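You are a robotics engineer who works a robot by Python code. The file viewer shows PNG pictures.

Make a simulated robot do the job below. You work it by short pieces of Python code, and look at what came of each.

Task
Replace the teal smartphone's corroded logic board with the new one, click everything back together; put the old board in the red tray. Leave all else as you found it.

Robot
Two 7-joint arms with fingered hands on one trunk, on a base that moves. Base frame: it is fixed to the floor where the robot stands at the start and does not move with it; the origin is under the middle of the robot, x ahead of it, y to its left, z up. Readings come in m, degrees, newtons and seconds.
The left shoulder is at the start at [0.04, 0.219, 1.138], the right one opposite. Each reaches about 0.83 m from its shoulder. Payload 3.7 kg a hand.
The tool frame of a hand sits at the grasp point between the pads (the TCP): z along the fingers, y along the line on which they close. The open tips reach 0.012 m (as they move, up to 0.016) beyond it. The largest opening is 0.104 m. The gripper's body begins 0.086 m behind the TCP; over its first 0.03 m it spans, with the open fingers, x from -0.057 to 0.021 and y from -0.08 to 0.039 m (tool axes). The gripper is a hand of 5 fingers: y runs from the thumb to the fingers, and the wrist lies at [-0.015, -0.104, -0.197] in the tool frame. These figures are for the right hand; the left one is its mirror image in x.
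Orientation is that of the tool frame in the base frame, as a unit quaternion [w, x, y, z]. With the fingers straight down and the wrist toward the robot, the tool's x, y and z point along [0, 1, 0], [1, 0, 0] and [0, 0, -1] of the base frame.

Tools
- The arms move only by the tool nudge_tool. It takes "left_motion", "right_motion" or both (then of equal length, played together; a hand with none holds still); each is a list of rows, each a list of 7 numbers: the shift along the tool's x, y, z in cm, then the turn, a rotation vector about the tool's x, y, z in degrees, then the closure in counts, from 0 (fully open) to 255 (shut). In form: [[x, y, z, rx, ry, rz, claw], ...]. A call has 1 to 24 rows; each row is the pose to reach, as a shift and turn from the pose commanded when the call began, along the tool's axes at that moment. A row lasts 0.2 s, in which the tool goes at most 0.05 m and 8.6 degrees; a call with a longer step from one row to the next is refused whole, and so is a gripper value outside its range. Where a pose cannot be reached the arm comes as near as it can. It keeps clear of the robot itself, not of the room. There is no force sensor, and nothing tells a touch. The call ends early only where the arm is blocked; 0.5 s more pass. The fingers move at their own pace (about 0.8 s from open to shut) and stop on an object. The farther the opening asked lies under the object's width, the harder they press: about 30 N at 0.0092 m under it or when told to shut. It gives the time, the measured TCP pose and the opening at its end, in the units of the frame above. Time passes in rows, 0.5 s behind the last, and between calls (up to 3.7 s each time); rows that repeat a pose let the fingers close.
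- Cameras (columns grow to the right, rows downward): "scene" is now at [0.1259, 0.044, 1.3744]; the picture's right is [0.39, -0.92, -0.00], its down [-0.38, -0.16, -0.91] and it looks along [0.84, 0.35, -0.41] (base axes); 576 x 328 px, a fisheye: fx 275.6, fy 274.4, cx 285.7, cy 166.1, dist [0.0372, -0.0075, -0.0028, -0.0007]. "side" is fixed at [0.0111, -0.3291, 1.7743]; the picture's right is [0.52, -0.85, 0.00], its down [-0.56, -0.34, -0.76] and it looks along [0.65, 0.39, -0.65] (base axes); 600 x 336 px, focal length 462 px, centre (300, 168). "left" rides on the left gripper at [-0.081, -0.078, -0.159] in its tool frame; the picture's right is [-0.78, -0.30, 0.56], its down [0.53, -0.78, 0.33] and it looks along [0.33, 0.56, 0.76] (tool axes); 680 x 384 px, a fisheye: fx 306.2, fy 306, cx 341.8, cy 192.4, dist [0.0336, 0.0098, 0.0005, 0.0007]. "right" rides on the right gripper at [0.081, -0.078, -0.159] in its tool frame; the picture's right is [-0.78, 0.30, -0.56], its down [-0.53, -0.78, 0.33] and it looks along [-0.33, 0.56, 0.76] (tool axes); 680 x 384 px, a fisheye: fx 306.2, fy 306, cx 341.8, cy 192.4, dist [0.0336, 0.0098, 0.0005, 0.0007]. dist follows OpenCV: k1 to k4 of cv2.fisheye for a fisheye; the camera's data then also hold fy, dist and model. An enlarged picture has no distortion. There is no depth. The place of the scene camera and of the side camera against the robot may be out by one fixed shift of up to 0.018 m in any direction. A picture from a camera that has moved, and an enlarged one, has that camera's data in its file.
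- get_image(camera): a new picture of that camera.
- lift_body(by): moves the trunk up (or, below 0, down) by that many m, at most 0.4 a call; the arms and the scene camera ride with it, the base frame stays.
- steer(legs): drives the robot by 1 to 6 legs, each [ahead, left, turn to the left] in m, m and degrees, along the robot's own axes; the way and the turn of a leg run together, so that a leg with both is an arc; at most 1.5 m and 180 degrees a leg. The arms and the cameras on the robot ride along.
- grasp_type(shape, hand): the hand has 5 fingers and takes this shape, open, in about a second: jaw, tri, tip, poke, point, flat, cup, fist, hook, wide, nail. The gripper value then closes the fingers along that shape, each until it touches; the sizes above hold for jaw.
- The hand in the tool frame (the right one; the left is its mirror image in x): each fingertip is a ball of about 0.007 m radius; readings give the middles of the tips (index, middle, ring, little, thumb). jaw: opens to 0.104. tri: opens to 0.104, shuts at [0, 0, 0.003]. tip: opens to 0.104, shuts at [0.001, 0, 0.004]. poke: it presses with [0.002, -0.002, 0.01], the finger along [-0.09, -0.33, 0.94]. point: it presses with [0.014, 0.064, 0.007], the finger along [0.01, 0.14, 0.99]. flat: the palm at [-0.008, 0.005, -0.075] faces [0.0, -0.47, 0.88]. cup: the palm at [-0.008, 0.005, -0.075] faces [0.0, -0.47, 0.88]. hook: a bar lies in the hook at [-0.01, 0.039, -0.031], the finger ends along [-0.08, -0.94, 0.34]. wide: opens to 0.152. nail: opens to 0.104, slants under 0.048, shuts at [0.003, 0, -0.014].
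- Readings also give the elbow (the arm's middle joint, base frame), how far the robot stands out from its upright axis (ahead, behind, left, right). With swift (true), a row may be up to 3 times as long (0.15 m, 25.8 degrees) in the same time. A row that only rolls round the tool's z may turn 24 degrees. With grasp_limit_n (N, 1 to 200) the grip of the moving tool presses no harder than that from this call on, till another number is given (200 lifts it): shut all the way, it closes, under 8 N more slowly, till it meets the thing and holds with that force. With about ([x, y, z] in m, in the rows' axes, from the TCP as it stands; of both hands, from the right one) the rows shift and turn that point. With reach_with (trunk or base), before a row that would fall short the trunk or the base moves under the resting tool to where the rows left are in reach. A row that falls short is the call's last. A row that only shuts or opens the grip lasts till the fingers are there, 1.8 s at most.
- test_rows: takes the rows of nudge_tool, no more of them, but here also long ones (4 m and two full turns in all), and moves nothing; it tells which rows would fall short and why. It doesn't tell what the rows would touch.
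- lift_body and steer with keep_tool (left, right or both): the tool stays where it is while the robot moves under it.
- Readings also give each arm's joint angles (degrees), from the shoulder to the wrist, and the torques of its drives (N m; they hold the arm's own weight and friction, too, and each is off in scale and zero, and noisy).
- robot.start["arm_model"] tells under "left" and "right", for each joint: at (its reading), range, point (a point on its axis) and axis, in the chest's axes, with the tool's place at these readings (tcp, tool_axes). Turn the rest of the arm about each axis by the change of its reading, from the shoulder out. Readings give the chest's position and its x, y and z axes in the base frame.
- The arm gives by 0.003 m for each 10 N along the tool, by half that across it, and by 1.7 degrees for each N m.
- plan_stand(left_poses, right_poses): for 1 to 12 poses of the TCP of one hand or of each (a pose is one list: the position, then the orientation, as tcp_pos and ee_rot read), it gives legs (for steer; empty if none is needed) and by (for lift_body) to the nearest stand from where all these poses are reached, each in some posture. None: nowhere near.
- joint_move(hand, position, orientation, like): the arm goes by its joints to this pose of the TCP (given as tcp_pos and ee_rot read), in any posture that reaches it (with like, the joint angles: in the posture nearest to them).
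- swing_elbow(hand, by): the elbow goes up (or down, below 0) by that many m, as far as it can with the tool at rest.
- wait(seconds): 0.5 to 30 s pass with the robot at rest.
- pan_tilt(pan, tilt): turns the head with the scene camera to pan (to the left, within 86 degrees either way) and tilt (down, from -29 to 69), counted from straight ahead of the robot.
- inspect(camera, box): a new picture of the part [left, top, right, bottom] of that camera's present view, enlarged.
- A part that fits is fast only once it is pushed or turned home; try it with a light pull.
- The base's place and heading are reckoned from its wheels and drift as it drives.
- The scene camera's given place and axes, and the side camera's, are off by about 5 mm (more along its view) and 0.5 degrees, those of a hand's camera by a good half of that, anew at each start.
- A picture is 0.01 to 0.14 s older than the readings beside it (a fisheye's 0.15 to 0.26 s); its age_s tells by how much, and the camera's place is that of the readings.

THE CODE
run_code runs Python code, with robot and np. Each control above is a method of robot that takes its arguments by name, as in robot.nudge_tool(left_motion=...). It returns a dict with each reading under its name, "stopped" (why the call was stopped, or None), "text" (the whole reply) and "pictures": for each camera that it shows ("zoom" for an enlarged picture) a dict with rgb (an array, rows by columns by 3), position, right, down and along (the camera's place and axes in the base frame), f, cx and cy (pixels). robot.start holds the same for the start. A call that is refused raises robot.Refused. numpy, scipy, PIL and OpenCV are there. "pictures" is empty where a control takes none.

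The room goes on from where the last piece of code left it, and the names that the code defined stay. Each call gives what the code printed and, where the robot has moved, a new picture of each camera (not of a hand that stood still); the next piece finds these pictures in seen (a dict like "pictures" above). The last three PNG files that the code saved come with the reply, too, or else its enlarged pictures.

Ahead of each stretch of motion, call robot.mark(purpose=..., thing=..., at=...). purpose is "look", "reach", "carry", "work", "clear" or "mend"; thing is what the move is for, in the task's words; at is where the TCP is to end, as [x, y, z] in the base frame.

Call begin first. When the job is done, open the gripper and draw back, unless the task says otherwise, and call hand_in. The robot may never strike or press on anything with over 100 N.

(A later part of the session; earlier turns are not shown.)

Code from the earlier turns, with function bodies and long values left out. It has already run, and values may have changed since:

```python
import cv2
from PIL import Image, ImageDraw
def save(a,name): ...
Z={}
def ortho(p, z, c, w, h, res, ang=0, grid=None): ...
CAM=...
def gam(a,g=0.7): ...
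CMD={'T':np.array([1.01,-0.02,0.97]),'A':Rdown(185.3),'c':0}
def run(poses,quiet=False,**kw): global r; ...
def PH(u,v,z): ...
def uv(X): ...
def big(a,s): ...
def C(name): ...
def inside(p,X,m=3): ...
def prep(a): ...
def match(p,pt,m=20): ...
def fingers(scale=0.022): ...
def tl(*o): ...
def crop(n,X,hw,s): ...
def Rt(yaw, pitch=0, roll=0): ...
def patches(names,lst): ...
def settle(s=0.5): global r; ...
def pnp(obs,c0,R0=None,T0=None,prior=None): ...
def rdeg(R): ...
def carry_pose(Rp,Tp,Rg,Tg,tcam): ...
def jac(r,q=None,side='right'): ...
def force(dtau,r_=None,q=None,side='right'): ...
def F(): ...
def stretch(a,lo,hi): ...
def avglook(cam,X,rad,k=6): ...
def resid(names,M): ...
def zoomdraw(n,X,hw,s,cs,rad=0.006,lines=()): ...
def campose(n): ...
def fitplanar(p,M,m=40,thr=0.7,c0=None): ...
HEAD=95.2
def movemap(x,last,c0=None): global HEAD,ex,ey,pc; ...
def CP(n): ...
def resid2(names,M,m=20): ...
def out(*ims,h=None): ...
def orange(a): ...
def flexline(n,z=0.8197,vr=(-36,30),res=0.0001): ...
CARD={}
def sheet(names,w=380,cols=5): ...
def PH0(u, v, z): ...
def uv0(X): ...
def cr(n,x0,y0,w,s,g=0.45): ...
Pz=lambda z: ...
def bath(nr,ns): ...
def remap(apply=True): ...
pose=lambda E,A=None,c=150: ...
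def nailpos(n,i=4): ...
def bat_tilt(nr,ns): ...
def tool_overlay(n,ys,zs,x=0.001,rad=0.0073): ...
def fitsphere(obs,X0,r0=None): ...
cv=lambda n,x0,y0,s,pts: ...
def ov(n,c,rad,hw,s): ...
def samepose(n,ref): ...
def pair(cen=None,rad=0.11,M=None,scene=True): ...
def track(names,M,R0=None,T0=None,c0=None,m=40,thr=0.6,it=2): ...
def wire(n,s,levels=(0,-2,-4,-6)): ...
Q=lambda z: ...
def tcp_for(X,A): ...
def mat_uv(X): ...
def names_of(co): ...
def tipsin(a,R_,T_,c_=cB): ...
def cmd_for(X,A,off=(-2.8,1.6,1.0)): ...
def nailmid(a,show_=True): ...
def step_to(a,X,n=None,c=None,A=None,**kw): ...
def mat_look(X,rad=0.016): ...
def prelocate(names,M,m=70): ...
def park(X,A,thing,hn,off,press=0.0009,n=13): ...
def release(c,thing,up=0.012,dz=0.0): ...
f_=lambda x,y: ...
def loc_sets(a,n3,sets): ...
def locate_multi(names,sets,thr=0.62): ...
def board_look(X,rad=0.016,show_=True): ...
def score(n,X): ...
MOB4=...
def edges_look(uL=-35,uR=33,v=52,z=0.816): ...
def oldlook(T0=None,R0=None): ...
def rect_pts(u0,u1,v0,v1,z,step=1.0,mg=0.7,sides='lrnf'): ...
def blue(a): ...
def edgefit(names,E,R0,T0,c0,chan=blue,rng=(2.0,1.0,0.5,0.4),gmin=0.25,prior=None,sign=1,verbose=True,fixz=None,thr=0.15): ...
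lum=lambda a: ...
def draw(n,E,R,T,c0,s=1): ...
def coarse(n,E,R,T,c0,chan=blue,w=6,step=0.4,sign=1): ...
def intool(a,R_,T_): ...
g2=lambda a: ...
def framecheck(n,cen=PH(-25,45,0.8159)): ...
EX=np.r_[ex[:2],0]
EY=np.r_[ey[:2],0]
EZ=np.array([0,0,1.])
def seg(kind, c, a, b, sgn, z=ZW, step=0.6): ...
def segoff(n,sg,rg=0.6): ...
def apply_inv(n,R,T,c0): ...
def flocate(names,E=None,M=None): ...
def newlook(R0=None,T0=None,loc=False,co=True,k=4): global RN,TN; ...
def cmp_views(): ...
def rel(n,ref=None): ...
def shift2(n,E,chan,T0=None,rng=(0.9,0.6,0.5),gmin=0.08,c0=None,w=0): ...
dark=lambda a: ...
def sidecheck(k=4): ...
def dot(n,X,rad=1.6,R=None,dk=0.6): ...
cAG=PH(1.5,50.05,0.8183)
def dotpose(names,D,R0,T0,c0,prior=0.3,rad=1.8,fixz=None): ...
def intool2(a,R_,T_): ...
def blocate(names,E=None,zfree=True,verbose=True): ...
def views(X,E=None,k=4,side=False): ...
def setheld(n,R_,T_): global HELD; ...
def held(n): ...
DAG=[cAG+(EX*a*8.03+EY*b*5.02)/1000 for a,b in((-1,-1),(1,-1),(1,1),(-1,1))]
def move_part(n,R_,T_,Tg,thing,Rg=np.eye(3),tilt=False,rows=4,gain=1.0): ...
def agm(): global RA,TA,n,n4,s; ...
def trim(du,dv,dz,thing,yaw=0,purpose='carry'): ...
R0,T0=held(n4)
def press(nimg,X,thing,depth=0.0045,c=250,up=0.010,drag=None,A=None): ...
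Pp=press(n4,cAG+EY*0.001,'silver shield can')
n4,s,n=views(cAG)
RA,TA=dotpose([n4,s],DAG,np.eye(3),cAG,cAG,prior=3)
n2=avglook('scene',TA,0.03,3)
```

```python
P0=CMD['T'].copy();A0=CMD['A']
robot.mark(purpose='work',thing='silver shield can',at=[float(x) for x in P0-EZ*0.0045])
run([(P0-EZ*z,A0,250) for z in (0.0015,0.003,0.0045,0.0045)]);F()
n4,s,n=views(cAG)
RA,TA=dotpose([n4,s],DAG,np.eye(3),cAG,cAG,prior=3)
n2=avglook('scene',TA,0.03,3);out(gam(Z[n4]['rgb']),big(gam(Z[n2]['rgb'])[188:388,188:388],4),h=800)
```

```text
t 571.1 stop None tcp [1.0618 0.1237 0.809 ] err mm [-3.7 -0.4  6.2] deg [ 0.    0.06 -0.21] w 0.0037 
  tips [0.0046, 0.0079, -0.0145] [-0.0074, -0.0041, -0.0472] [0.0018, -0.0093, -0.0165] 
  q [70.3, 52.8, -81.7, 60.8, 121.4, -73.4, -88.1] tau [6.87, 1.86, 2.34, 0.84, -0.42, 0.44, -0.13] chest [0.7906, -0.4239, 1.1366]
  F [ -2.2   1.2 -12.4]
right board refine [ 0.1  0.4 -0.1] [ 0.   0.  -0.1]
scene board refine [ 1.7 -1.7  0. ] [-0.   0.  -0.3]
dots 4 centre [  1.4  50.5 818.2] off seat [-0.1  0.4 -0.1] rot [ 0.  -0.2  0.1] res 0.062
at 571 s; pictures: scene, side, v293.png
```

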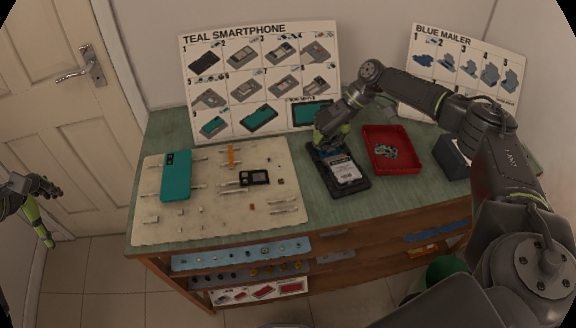

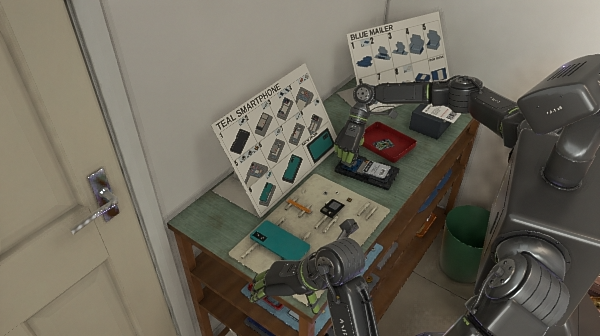

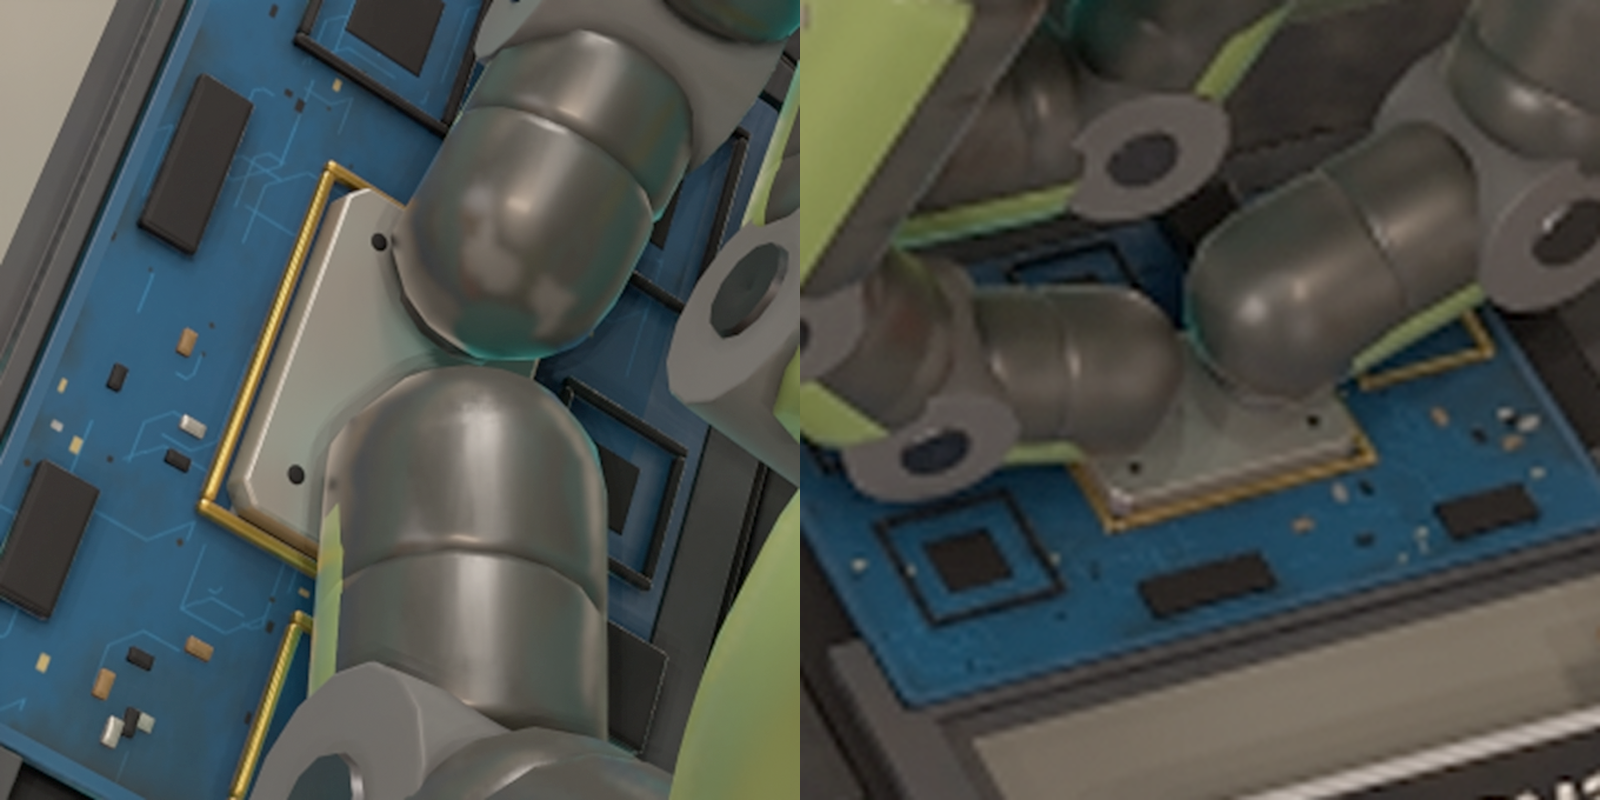

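```python
P0=CMD['T'].copy();A0=CMD['A']
robot.mark(purpose='work',thing='silver shield can',at=[float(x) for x in Pp-EZ*0.003])
run([(P0+EZ*0.004,A0,250),(P0+EZ*0.009,A0,250),(P0+EZ*0.0125,A0,250),(P0+EZ*0.0135,A0,215),(P0+EZ*0.012,A0,200),(P0+EZ*0.009,A0,200),(P0+EZ*0.007,A0,200)])
n4,s,n=views(cAG)
RA,TA=dotpose([n4,s],DAG,np.eye(3),cAG,cAG,prior=3);Xc=intool2(n4,RA,TA)
n2=avglook('scene',TA,0.03,3);out(gam(Z[n4]['rgb']),big(gam(Z[n2]['rgb'])[188:388,188:388],4),h=800)
```

```text
t 573.0 stop None tcp [1.0627 0.1234 0.8085] err mm [-2.8 -0.7 -1.3] deg [-0.24  0.14 -0.21] w 0.022 
  tips [0.0024, 0.018, -0.0124] [-0.0074, -0.0041, -0.0472] [0.002, -0.018, -0.0144] 
  q [72.0, 53.4, -84.4, 61.8, 122.8, -72.7, -87.9] tau [11.83, 3.47, 6.35, 0.85, 0.51, 0.06, -0.06] chest [0.7913, -0.4237, 1.1361]
right board refine [-0.1  0.4  0.1] [ 0.  0. -0.]
scene board refine [ 1.3 -1.6  0. ] [-0.   0.  -0.1]
dots 7 centre [  1.2  50.3 818.2] off seat [-0.3  0.2 -0.1] rot [-0.  -0.2 -0. ] res 0.029
centre in tool [ 3.5  -1.16 -7.01] u axis [-0.006 -1.    -0.   ] v axis [-1.     0.006 -0.009]
at 573 s; pictures: scene, right, side, v294.png
```

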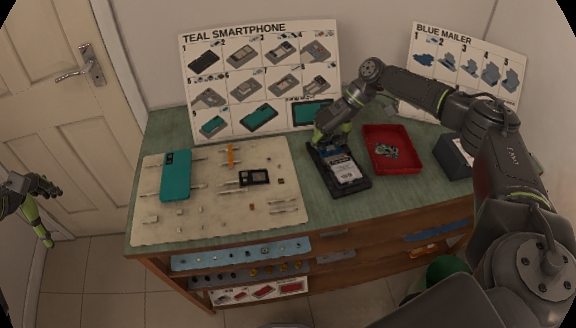

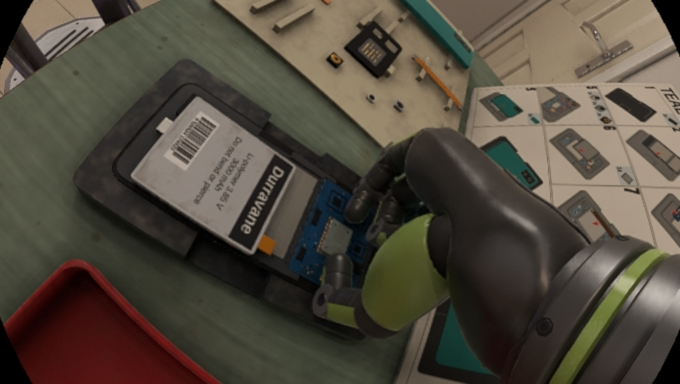

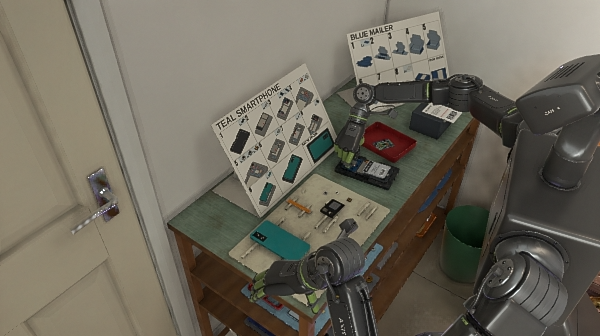

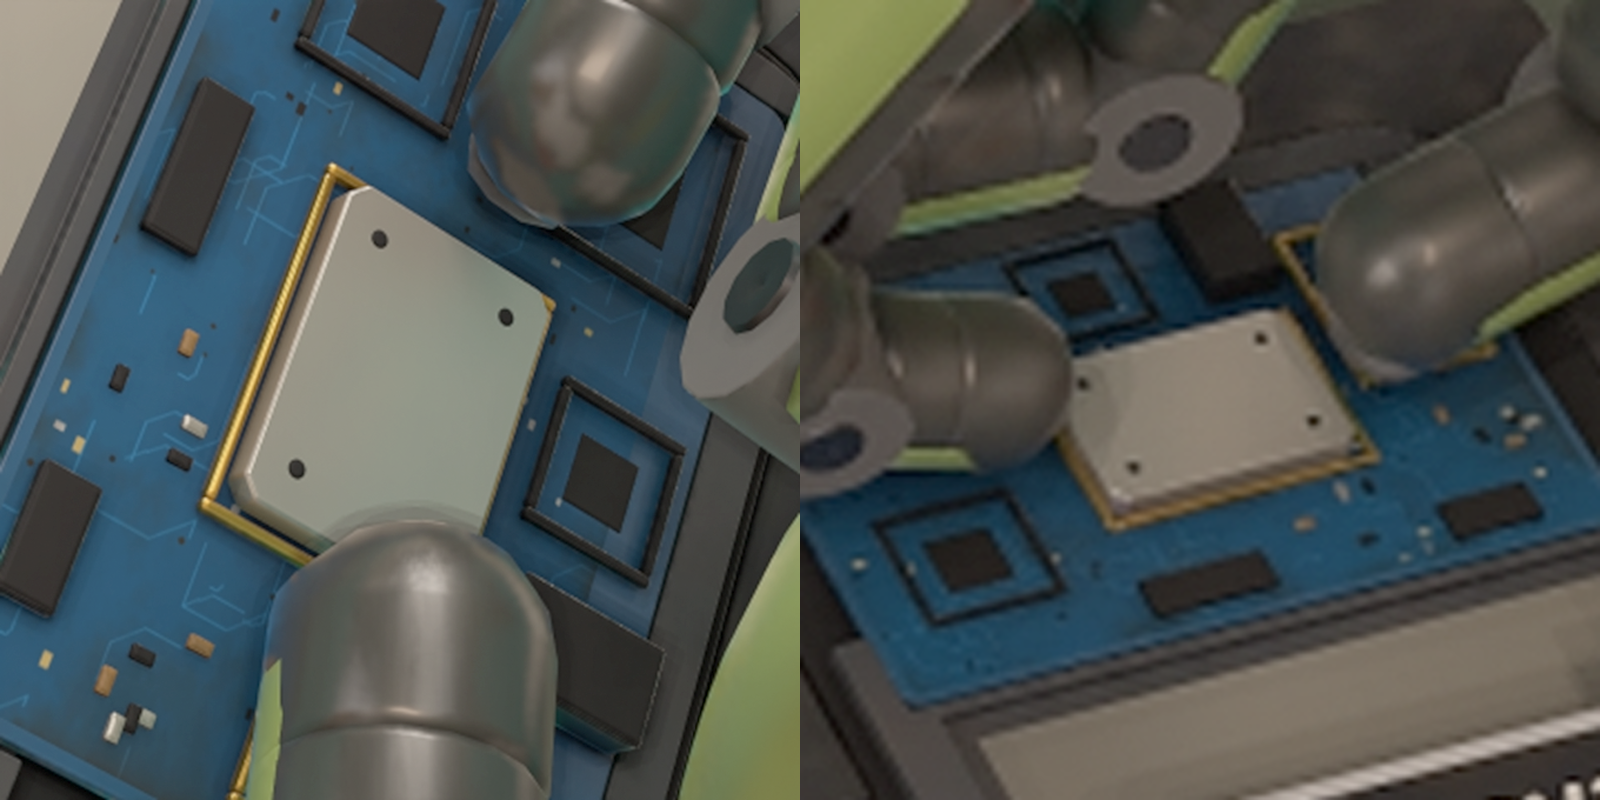

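```python
P=CMD['T']+CMD['A']@np.array([0,-0.3,2.3])/1000;A0=CMD['A']
robot.mark(purpose='work',thing='silver shield can',at=[float(x) for x in P])
run([(P,A0,200),(P,A0,200),(P,A0,210),(P,A0,219),(P,A0,219)],grasp_limit_n=1);F()
n4,s,n=views(cAG)
RA,TA=dotpose([n4,s],DAG,np.eye(3),cAG,cAG,prior=3);Xc=intool2(n4,RA,TA)
n2=avglook('scene',TA,0.03,3);out(gam(Z[n4]['rgb']),big(gam(Z[n2]['rgb'])[188:388,188:388],4),h=800)
```

```text
t 574.2 stop None tcp [1.0642 0.1229 0.8075] err mm [-1.6 -1.2 -0. ] deg [-0.16  0.06 -0.21] w 0.0212 
  tips [0.0031, 0.0183, -0.014] [-0.0079, -0.0036, -0.0492] [0.0025, -0.0181, -0.0149] 
  q [71.8, 53.4, -84.3, 61.6, 122.8, -72.7, -88.2] tau [10.77, 3.85, 5.41, 0.93, 0.33, -0.06, -0.05] chest [0.7912, -0.424, 1.1361]
  F [ 0.  -0.4 -1.6]
right board refine [-0.2  0.4  0. ] [-0.  0. -0.]
scene board refine [ 1.3 -1.5  0. ] [-0.  0. -0.]
dots 6 centre [  1.2  50.3 818.2] off seat [-0.3  0.2 -0.1] rot [-0.1 -0.1 -0.1] res 0.033
centre in tool [  3.19  -0.36 -10.32] u axis [-0.005 -1.     0.001] v axis [-1.     0.005 -0.006]
at 574 s; pictures: scene, side, v295.png
```

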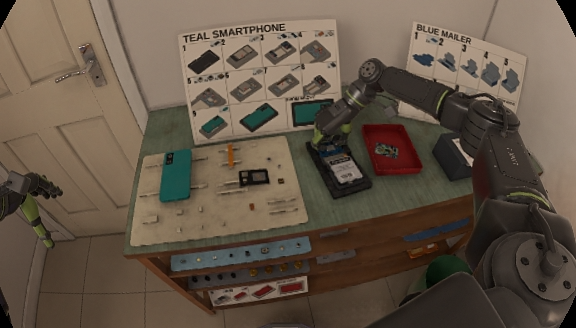

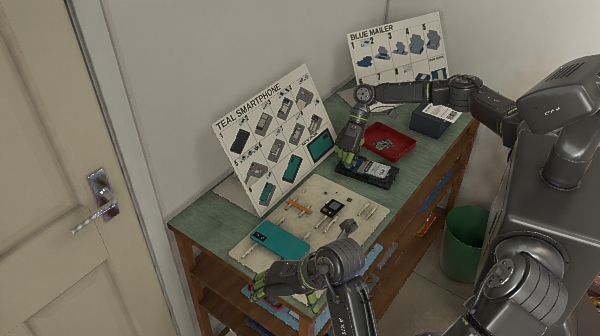

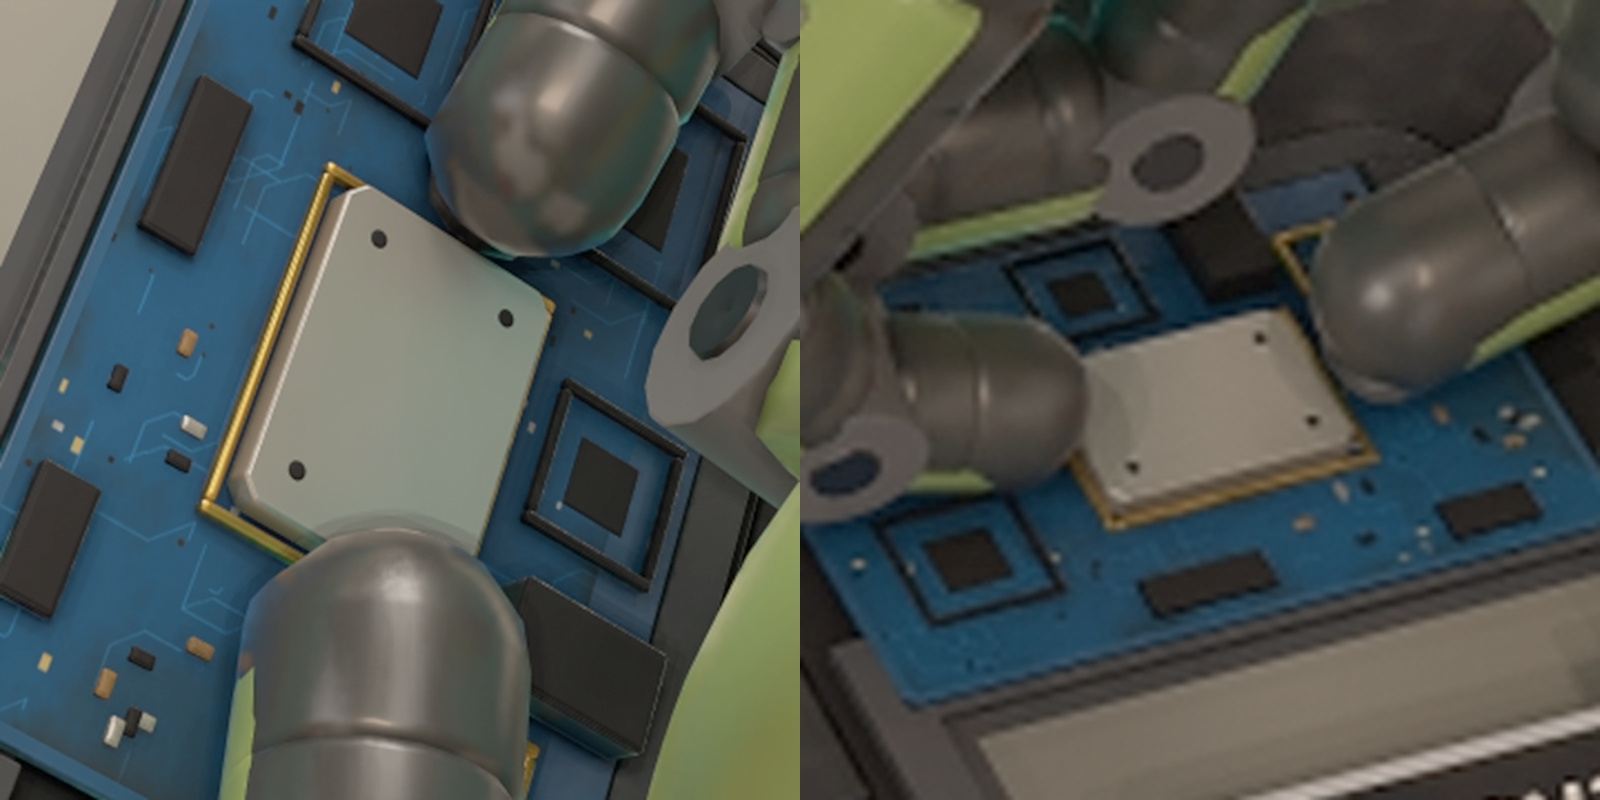

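```python
P0=CMD['T'].copy();A0=CMD['A']
robot.mark(purpose='work',thing='silver shield can',at=[float(x) for x in P0+EZ*0.002])
run([(P0+EZ*z,A0,219) for z in (0.0007,0.0014,0.002,0.002)]);F()
n4,s,n=views(cAG)
RA,TA=dotpose([n4,s],DAG,np.eye(3),cAG,cAG,prior=3);Xc=intool2(n4,RA,TA)
n2=avglook('scene',TA,0.03,3);out(gam(Z[n4]['rgb']),big(gam(Z[n2]['rgb'])[188:388,188:388],4),h=800)
```

```text
t 575.5 stop None tcp [1.0631 0.123  0.8085] err mm [-2.7 -1.1 -1. ] deg [-0.24  0.14 -0.21] w 0.0191 
  tips [0.0029, 0.0173, -0.0139] [-0.0084, -0.004, -0.0486] [0.0022, -0.017, -0.0157] 
  q [71.9, 53.3, -84.2, 61.7, 122.7, -72.8, -88.0] tau [12.12, 4.21, 6.22, 1.01, 0.56, -0.07, -0.05] chest [0.7913, -0.4237, 1.1361]
  F [ 0.3 -0.3  1.1]
right board refine [0.1 0.5 0.1] [ 0.  -0.  -0.1]
scene board refine [ 1.6 -1.4  0. ] [-0.  0. -0.]
dots 6 centre [  1.2  50.2 818.3] off seat [-0.3  0.1  0. ] rot [-0.3 -0.2 -0.1] res 0.028
centre in tool [ 3.63 -1.28 -9.69] u axis [-0.003 -1.     0.001] v axis [-1.     0.003 -0.003]
at 575 s; pictures: scene, side, v296.png
```

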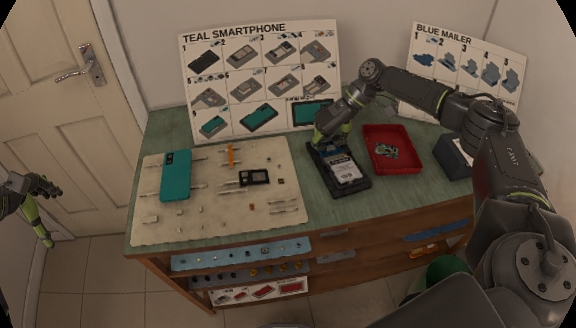

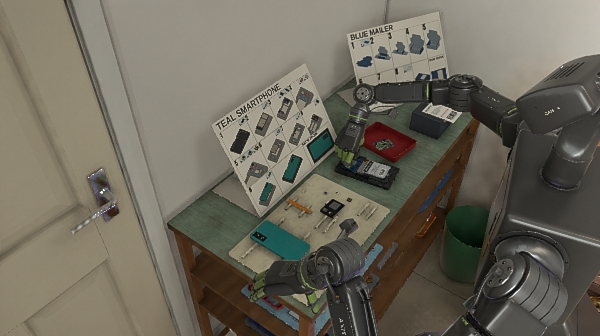

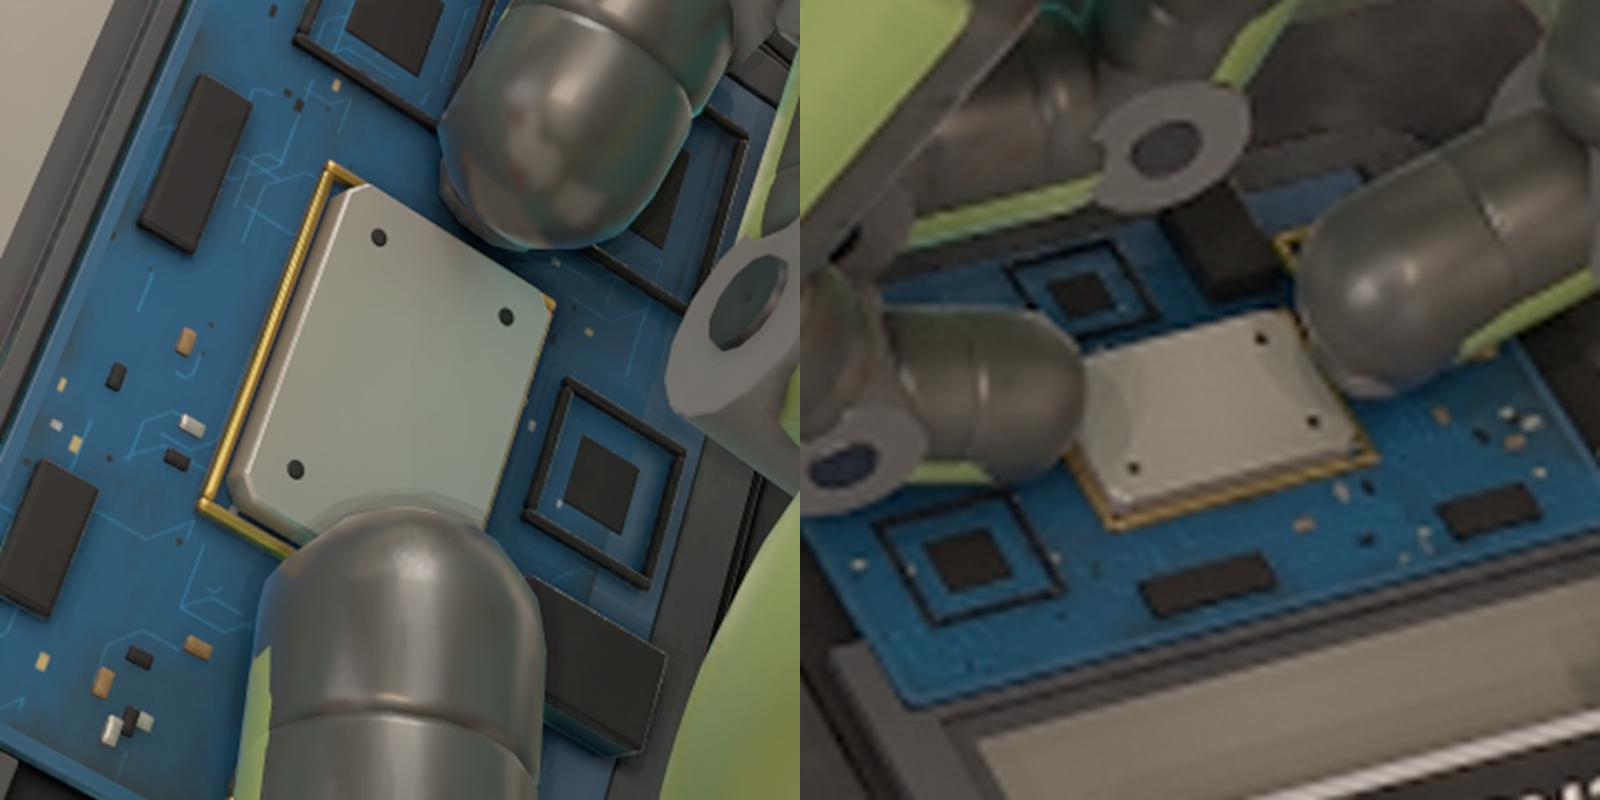

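```python
P0=CMD['T']+EX*0.0006;A0=CMD['A']
robot.mark(purpose='work',thing='silver shield can',at=[float(x) for x in P0+EZ*0.0012])
run([(P0+EZ*z,A0,219) for z in (0,0,0,0.0006,0.0012)]);F()
n4,s,n=views(cAG)
RA,TA=dotpose([n4,s],DAG,np.eye(3),cAG,cAG,prior=3);Xc=intool2(n4,RA,TA)
n2=avglook('scene',TA,0.03,3);out(gam(Z[n4]['rgb']),big(gam(Z[n2]['rgb'])[188:388,188:388],4),h=800)
```

```text
t 576.8 stop None tcp [1.0655 0.124  0.8097] err mm [-0.9 -0.1 -1. ] deg [-0.24  0.14 -0.21] w 0.0171 
  tips [0.0037, 0.0162, -0.0126] [-0.0094, -0.0031, -0.0488] [0.0022, -0.017, -0.0157] 
  q [72.0, 53.5, -84.2, 61.8, 122.7, -72.9, -87.9] tau [12.09, 4.35, 6.43, 1.26, 0.52, -0.09, 0.0] chest [0.7913, -0.4237, 1.1361]
  F [ 0.5 -0.4  1.5]
right board refine [0.3 0.4 0.1] [0.  0.  0.1]
scene board refine [ 1.8 -1.4  0. ] [-0.  0.  0.]
dots 6 centre [  1.7  50.1 818.7] off seat [0.2 0.  0.4] rot [ 1.2 -0.   0. ] res 0.055
centre in tool [ 3.65 -1.02 -9.39] u axis [-0.008 -1.     0.002] v axis [-1.     0.008 -0.029]
at 577 s; pictures: scene, side, v297.png
```

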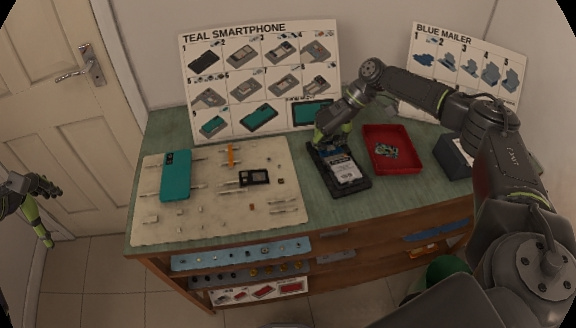

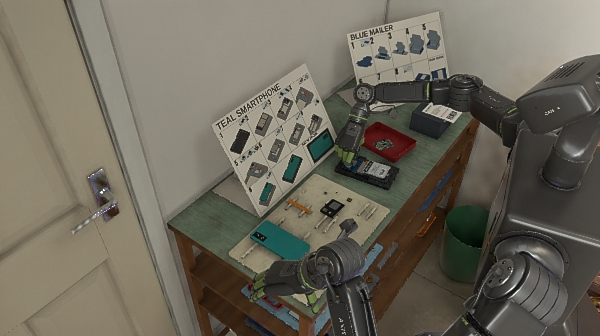

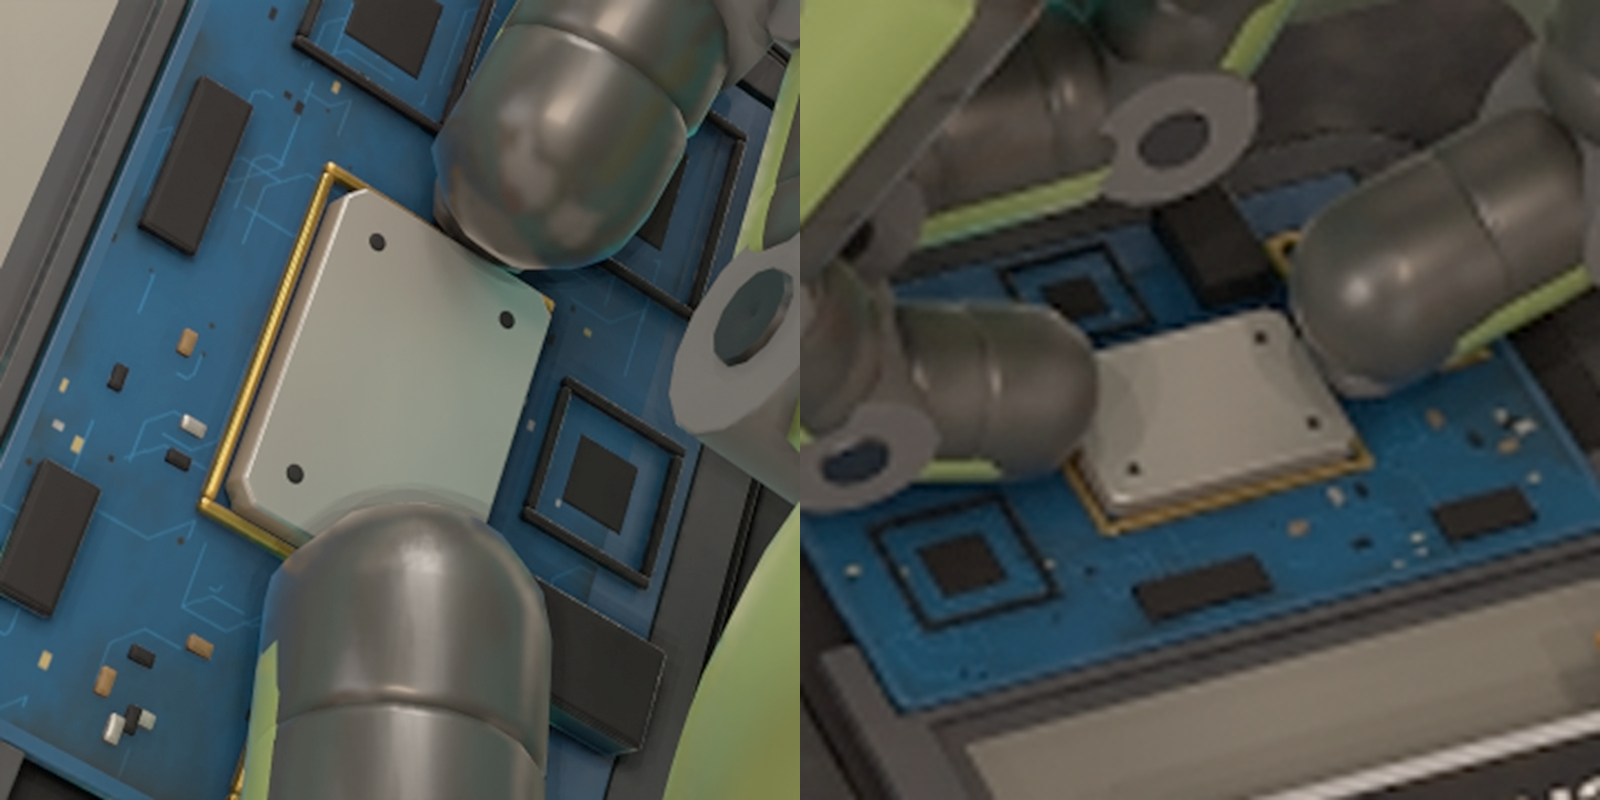

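```python
P0=CMD['T'].copy();A0=CMD['A']
robot.mark(purpose='work',thing='silver shield can',at=[float(x) for x in P0+EZ*0.0008])
run([(P0+EZ*z,A0,219) for z in (0.0004,0.0008)]);F()
n4,s,n=views(cAG)
RA,TA=dotpose([n4,s],DAG,np.eye(3),cAG+EZ*0.001,cAG,prior=3);Xc=intool2(n4,RA,TA)
n2=avglook('scene',TA,0.03,3);out(gam(Z[n4]['rgb']),big(gam(Z[n2]['rgb'])[188:388,188:388],4),h=800)
```

```text
t 577.3 stop None tcp [1.0655 0.124  0.8098] err mm [-0.9 -0.1 -1.7] deg [-0.16  0.06 -0.21] w 0.0171 
  tips [0.0037, 0.0162, -0.0126] [-0.0094, -0.0031, -0.0488] [0.0022, -0.017, -0.0157] 
  q [72.0, 53.5, -84.1, 61.8, 122.7, -72.9, -87.9] tau [11.86, 3.62, 6.06, 0.92, 0.54, -0.01, -0.03] chest [0.7913, -0.4237, 1.1361]
  F [-0.1 -0.1  0.3]
right board refine [0.2 0.4 0. ] [0.  0.  0.1]
scene board refine [0. 0. 0.] [-0.   0.   0.1]
dots 6 centre [  1.6  50.1 819.3] off seat [0.1 0.  1. ] rot [ 1.4  0.3 -0.2] res 0.032
centre in tool [ 3.62 -0.81 -9.08] u axis [-0.005 -1.     0.009] v axis [-0.999  0.004 -0.033]
at 577 s; pictures: scene, side, v298.png
```

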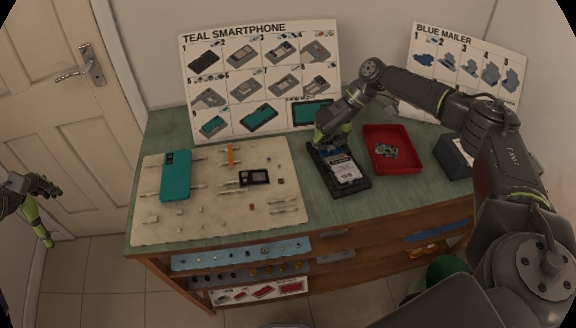

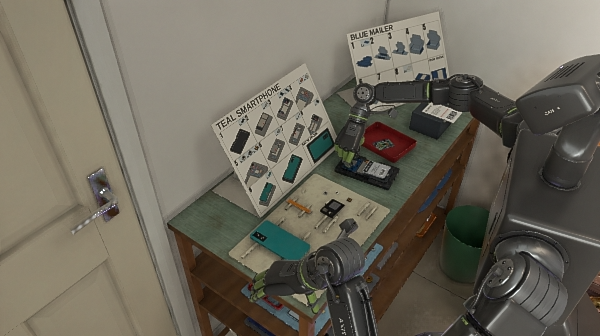

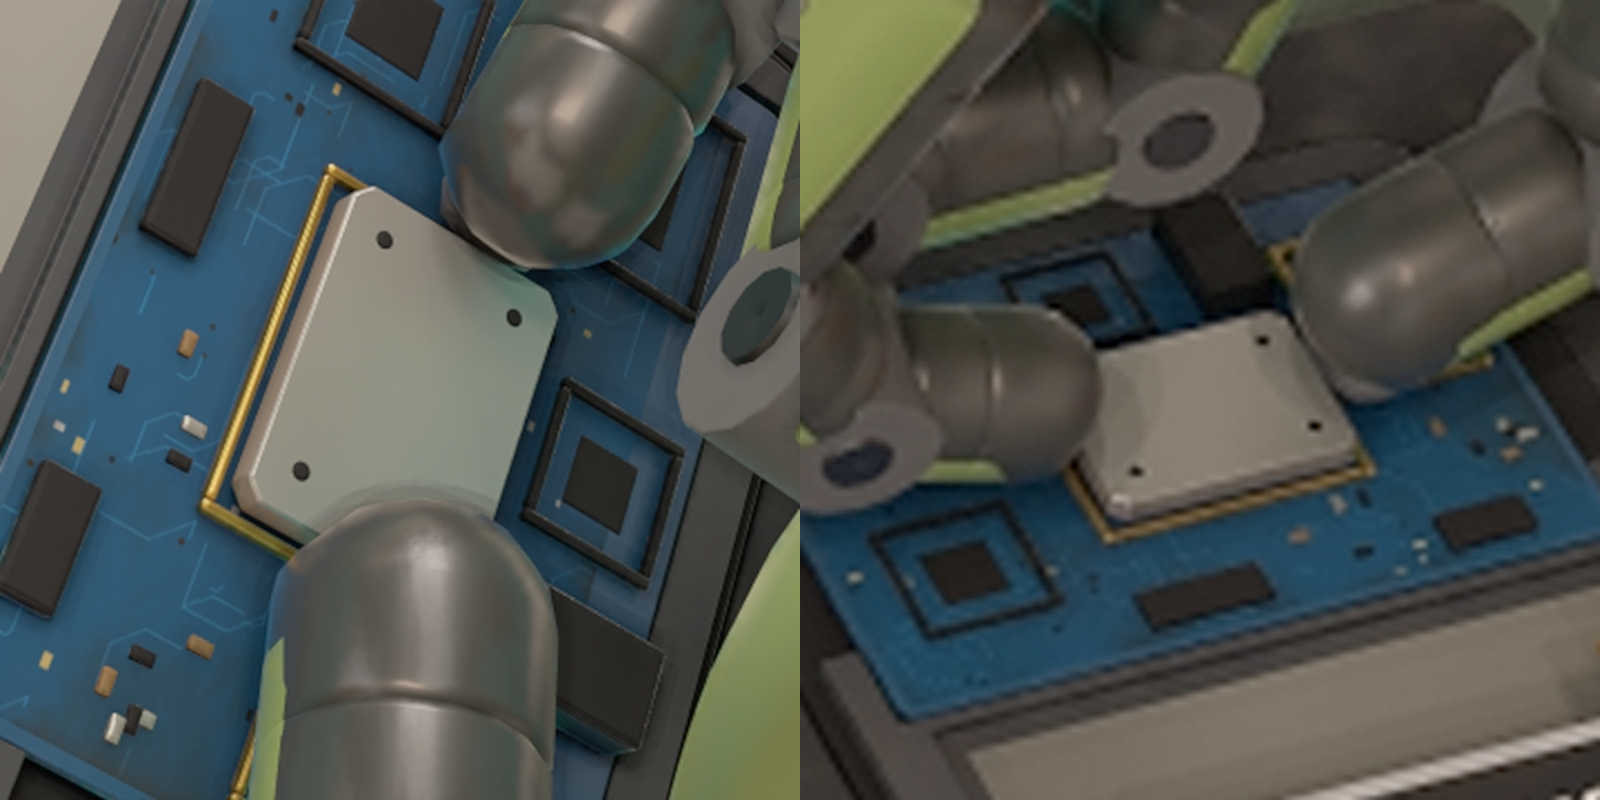

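```python
P0=CMD['T'].copy();A0=CMD['A']
robot.mark(purpose='mend',thing='silver shield can',at=[float(x) for x in P0+EZ*0.006])
run([(P0,A0,203),(P0,A0,203),(P0+EZ*0.003,A0,203),(P0+EZ*0.006,A0,203)])
n4,s,n=views(cAG)
RA,TA=dotpose([n4,s],DAG,np.eye(3),cAG+EZ*0.0005,cAG,prior=3);Xc=intool2(n4,RA,TA)
n2=avglook('scene',TA,0.03,3);out(gam(Z[n4]['rgb']),big(gam(Z[n2]['rgb'])[188:388,188:388],4),h=800)
```

```text
t 578.5 stop None tcp [1.0655 0.1233 0.816 ] err mm [-0.9 -0.8 -1.5] deg [-0.16  0.06 -0.21] w 0.0213 
  tips [0.0028, 0.0185, -0.0132] [-0.0087, -0.0042, -0.0469] [0.0009, -0.0187, -0.0147] 
  q [72.6, 53.9, -83.9, 62.4, 122.5, -73.4, -87.2] tau [12.34, 4.14, 6.36, 1.31, 0.51, -0.12, 0.04] chest [0.7913, -0.4237, 1.1361]
right board refine [0.3 0.4 0.1] [0. 0. 0.]
scene board refine [ 0.2 -0.1  0. ] [-0.   0.   0.1]
dots 7 centre [  1.8  50.3 818.3] off seat [0.3 0.2 0. ] rot [ 0.2 -0.2 -0.3] res 0.038
centre in tool [ 3.28 -1.23 -4.1 ] u axis [-0.001 -1.     0.   ] v axis [-1.     0.001 -0.011]
at 578 s; pictures: scene, right, side, v299.png
```

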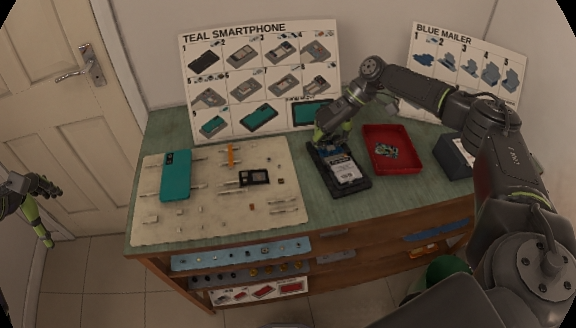

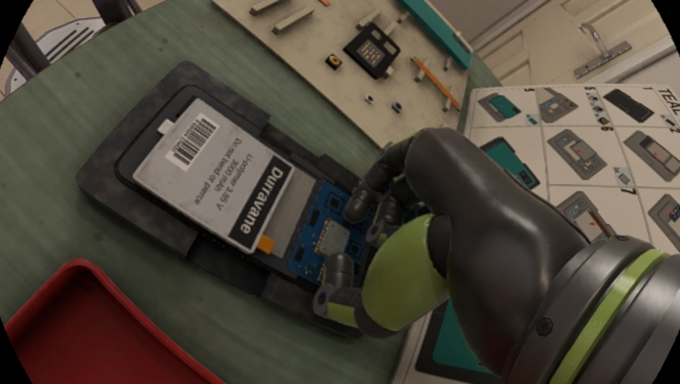

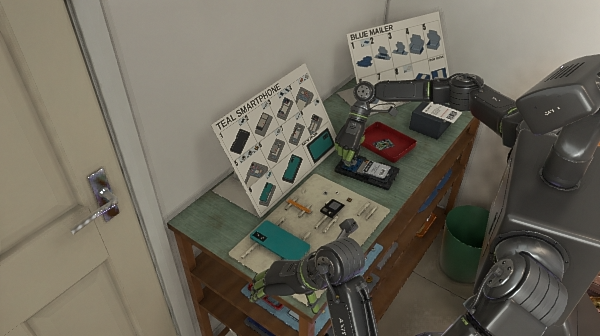

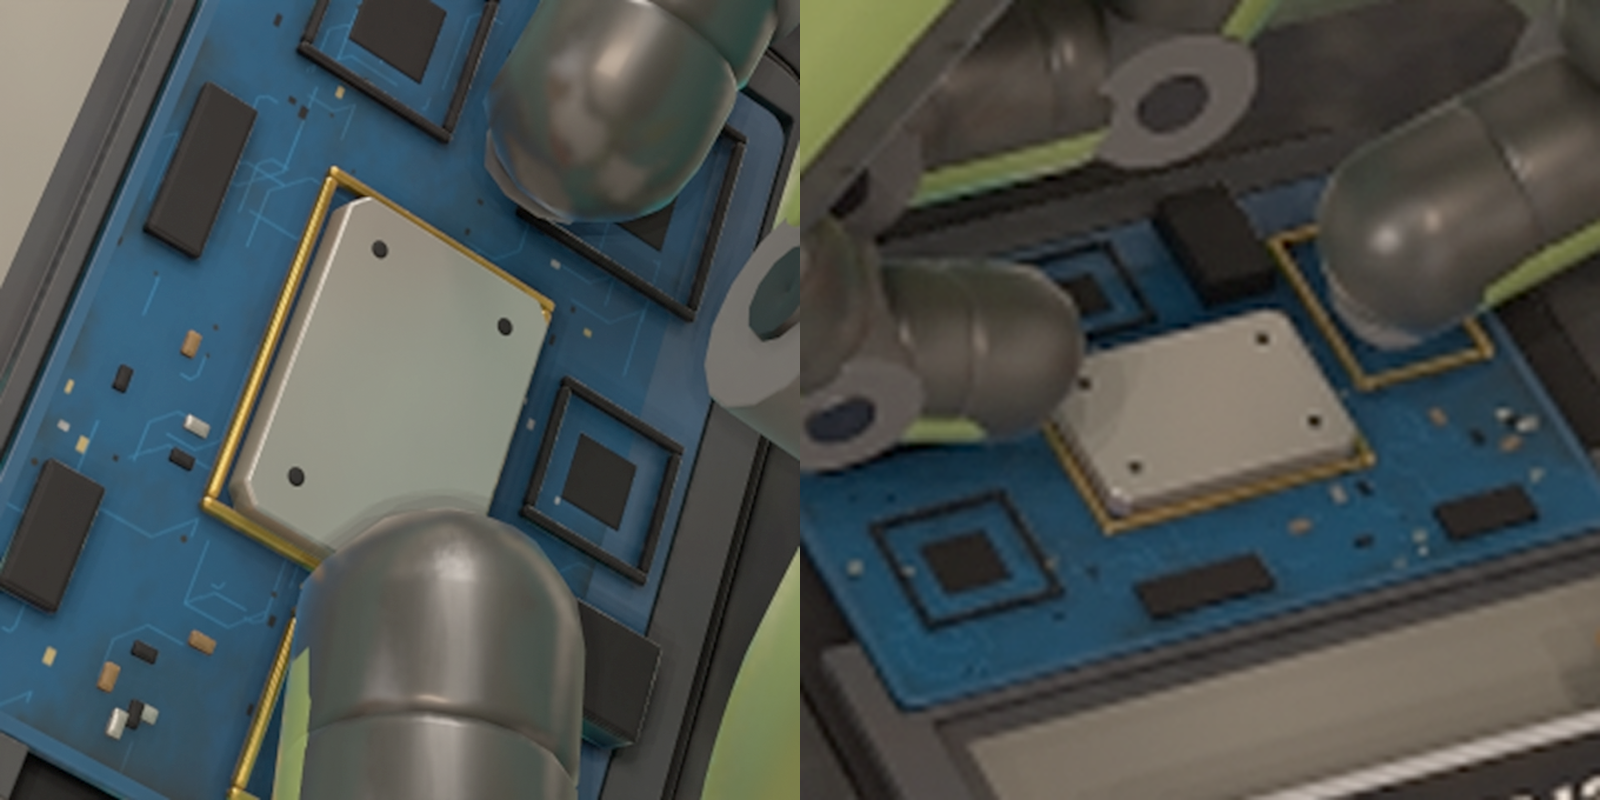

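```python
print(CARD if len(str(CARD))<600 else (type(CARD),len(CARD)))
ims=[]
for box in ([180,30,262,90],[250,22,342,82],[185,80,267,145],[255,72,345,137]):
    rr=robot.inspect(camera='scene',box=box);ims.append(rr['pictures']['zoom']['rgb'])
    print(ims[-1].shape)
h=min(i.shape[0] for i in ims)
ims=[cv2.resize(gam(i,0.8),(900,660),interpolation=cv2.INTER_CUBIC) for i in ims]
save(np.vstack([np.hstack(ims[:2]),np.hstack(ims[2:])]),'card.png')
```

```text
{'TL': array([0.7358, 0.3798, 1.0756]), 'TR': array([1.142 , 0.338 , 1.0775]), 'BL': array([0.7219, 0.2332, 0.8198]), 'BR': array([1.1281, 0.1914, 0.8216])}
(576, 576, 3)
(576, 576, 3)
(576, 576, 3)
(576, 576, 3)
at 578 s; pictures: card.png
```

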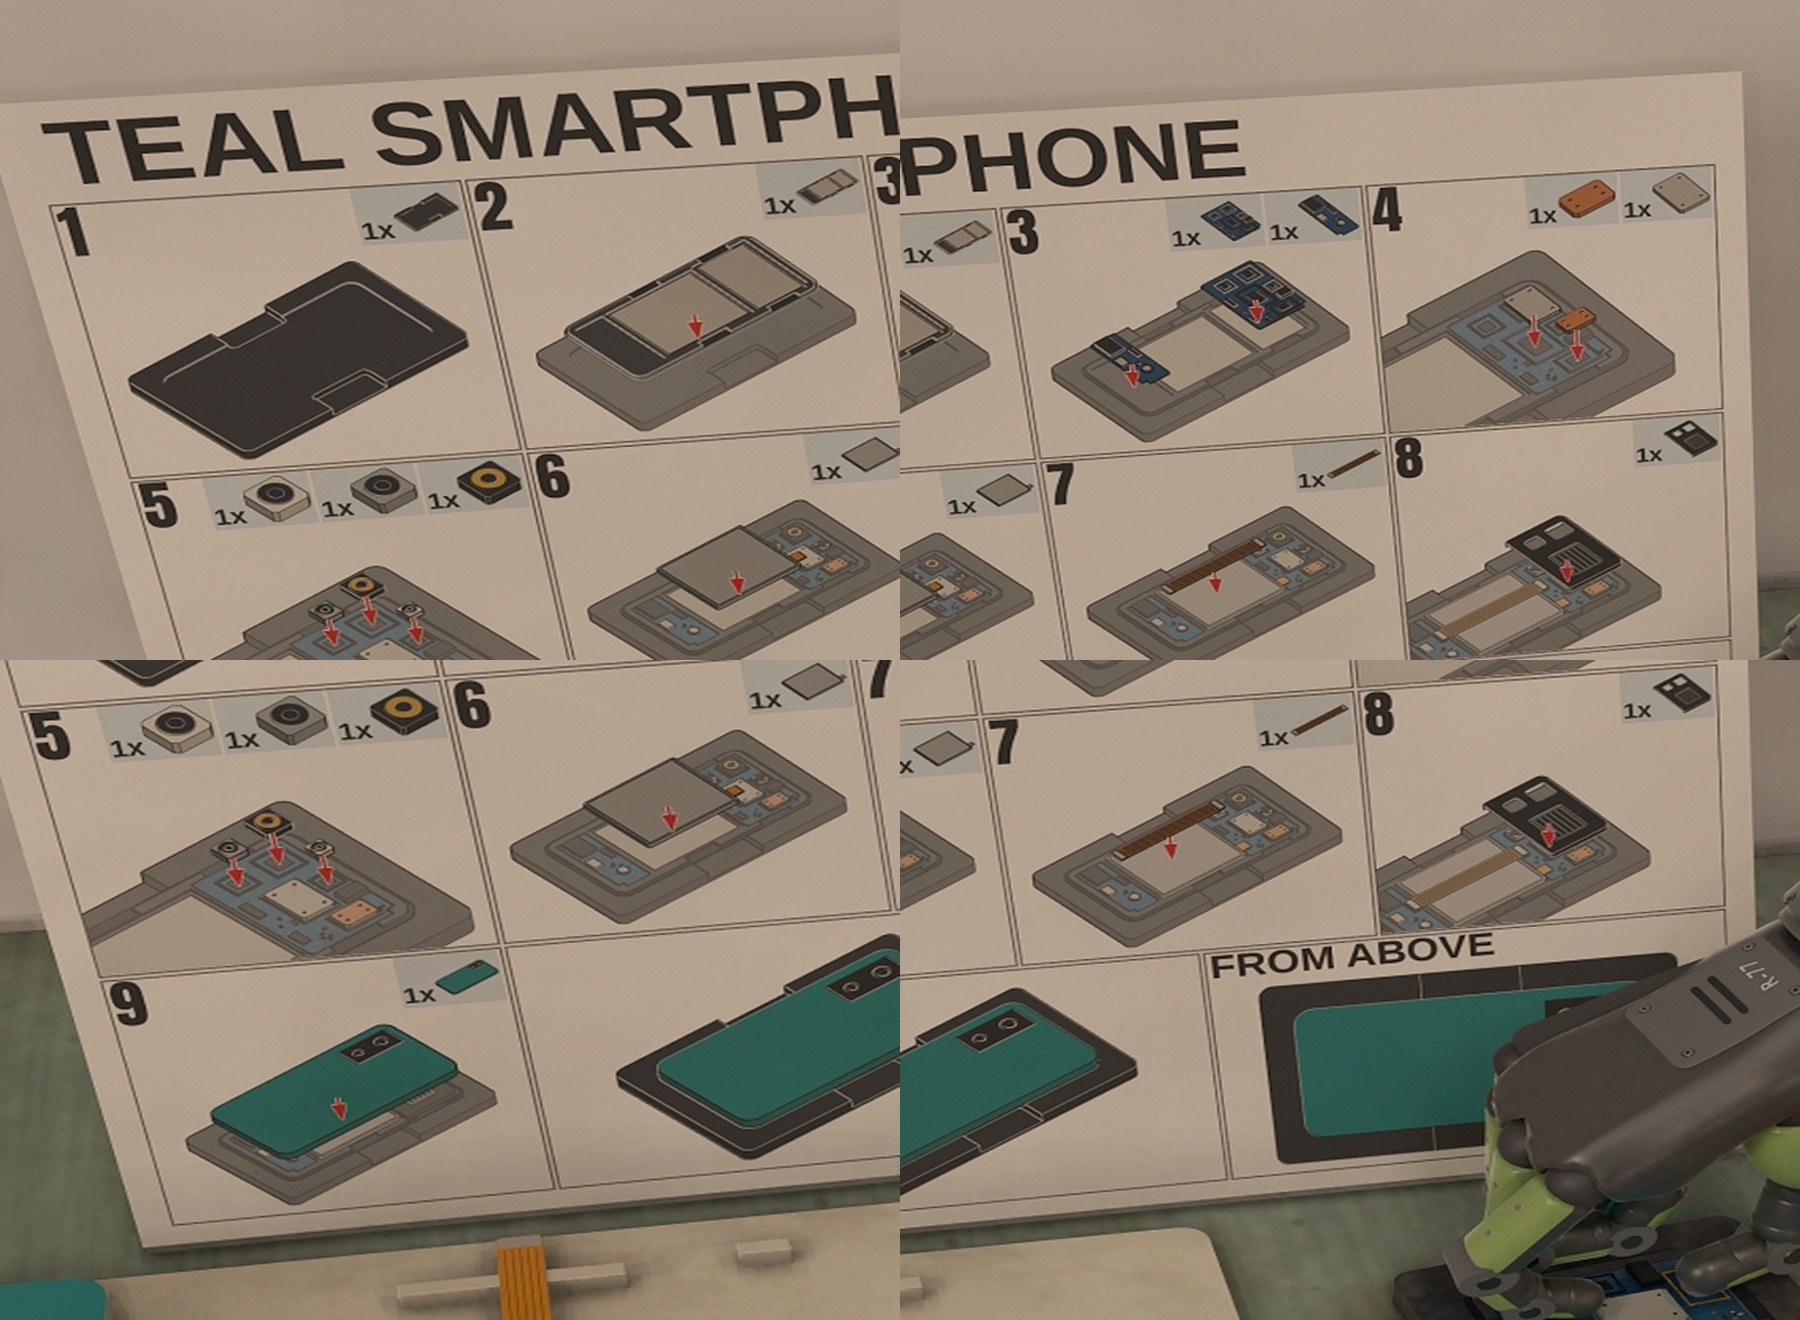

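```python
def boardfix(n):
    p=C(n);d=[];Xs=[]
    for pt in MOB4:
        if not inside(p,np.array([pt['X']+[a*0.004,b*0.004,0] for a in(-1,1) for b in(-1,1)])): continue
        mm=match(p,pt,36)
        if mm and mm[1]>0.75: d.append(mm[0]-pt['X']);Xs.append(pt['X'])
    return np.array(Xs),np.array(d)
cCU=PH(22.05,58.0,0.8183)
rows_=[]
for n in Z:
    if not(n[0]=='z' and n[1:].isdigit()) or CAM.get(n) not in('right',) or not(105<int(n[1:])<935): continue
    p=C(n)
    if not(inside(p,np.array([cAG])) or inside(p,np.array([cCU]))): continue
    sc=p['f']/np.linalg.norm(cAG-p['position'])/1000
    if sc<4: continue
    rows_.append(n)
print(len(rows_))
tiles=[]
for n in rows_:
    im=ortho(C(n),0.8183,PH(10,54,0.8183),0.05,0.036,0.00025,HEAD);im=Image.fromarray(gam(im));ImageDraw.Draw(im).text((2,2),n,fill=(255,255,0));tiles.append(np.array(im))
while len(tiles)%9: tiles.append(tiles[0]*0)
save(np.vstack([np.hstack(tiles[i:i+9]) for i in range(0,len(tiles),9)]),'tiles.png')
```

```text
105
at 578 s; pictures: tiles.png
```

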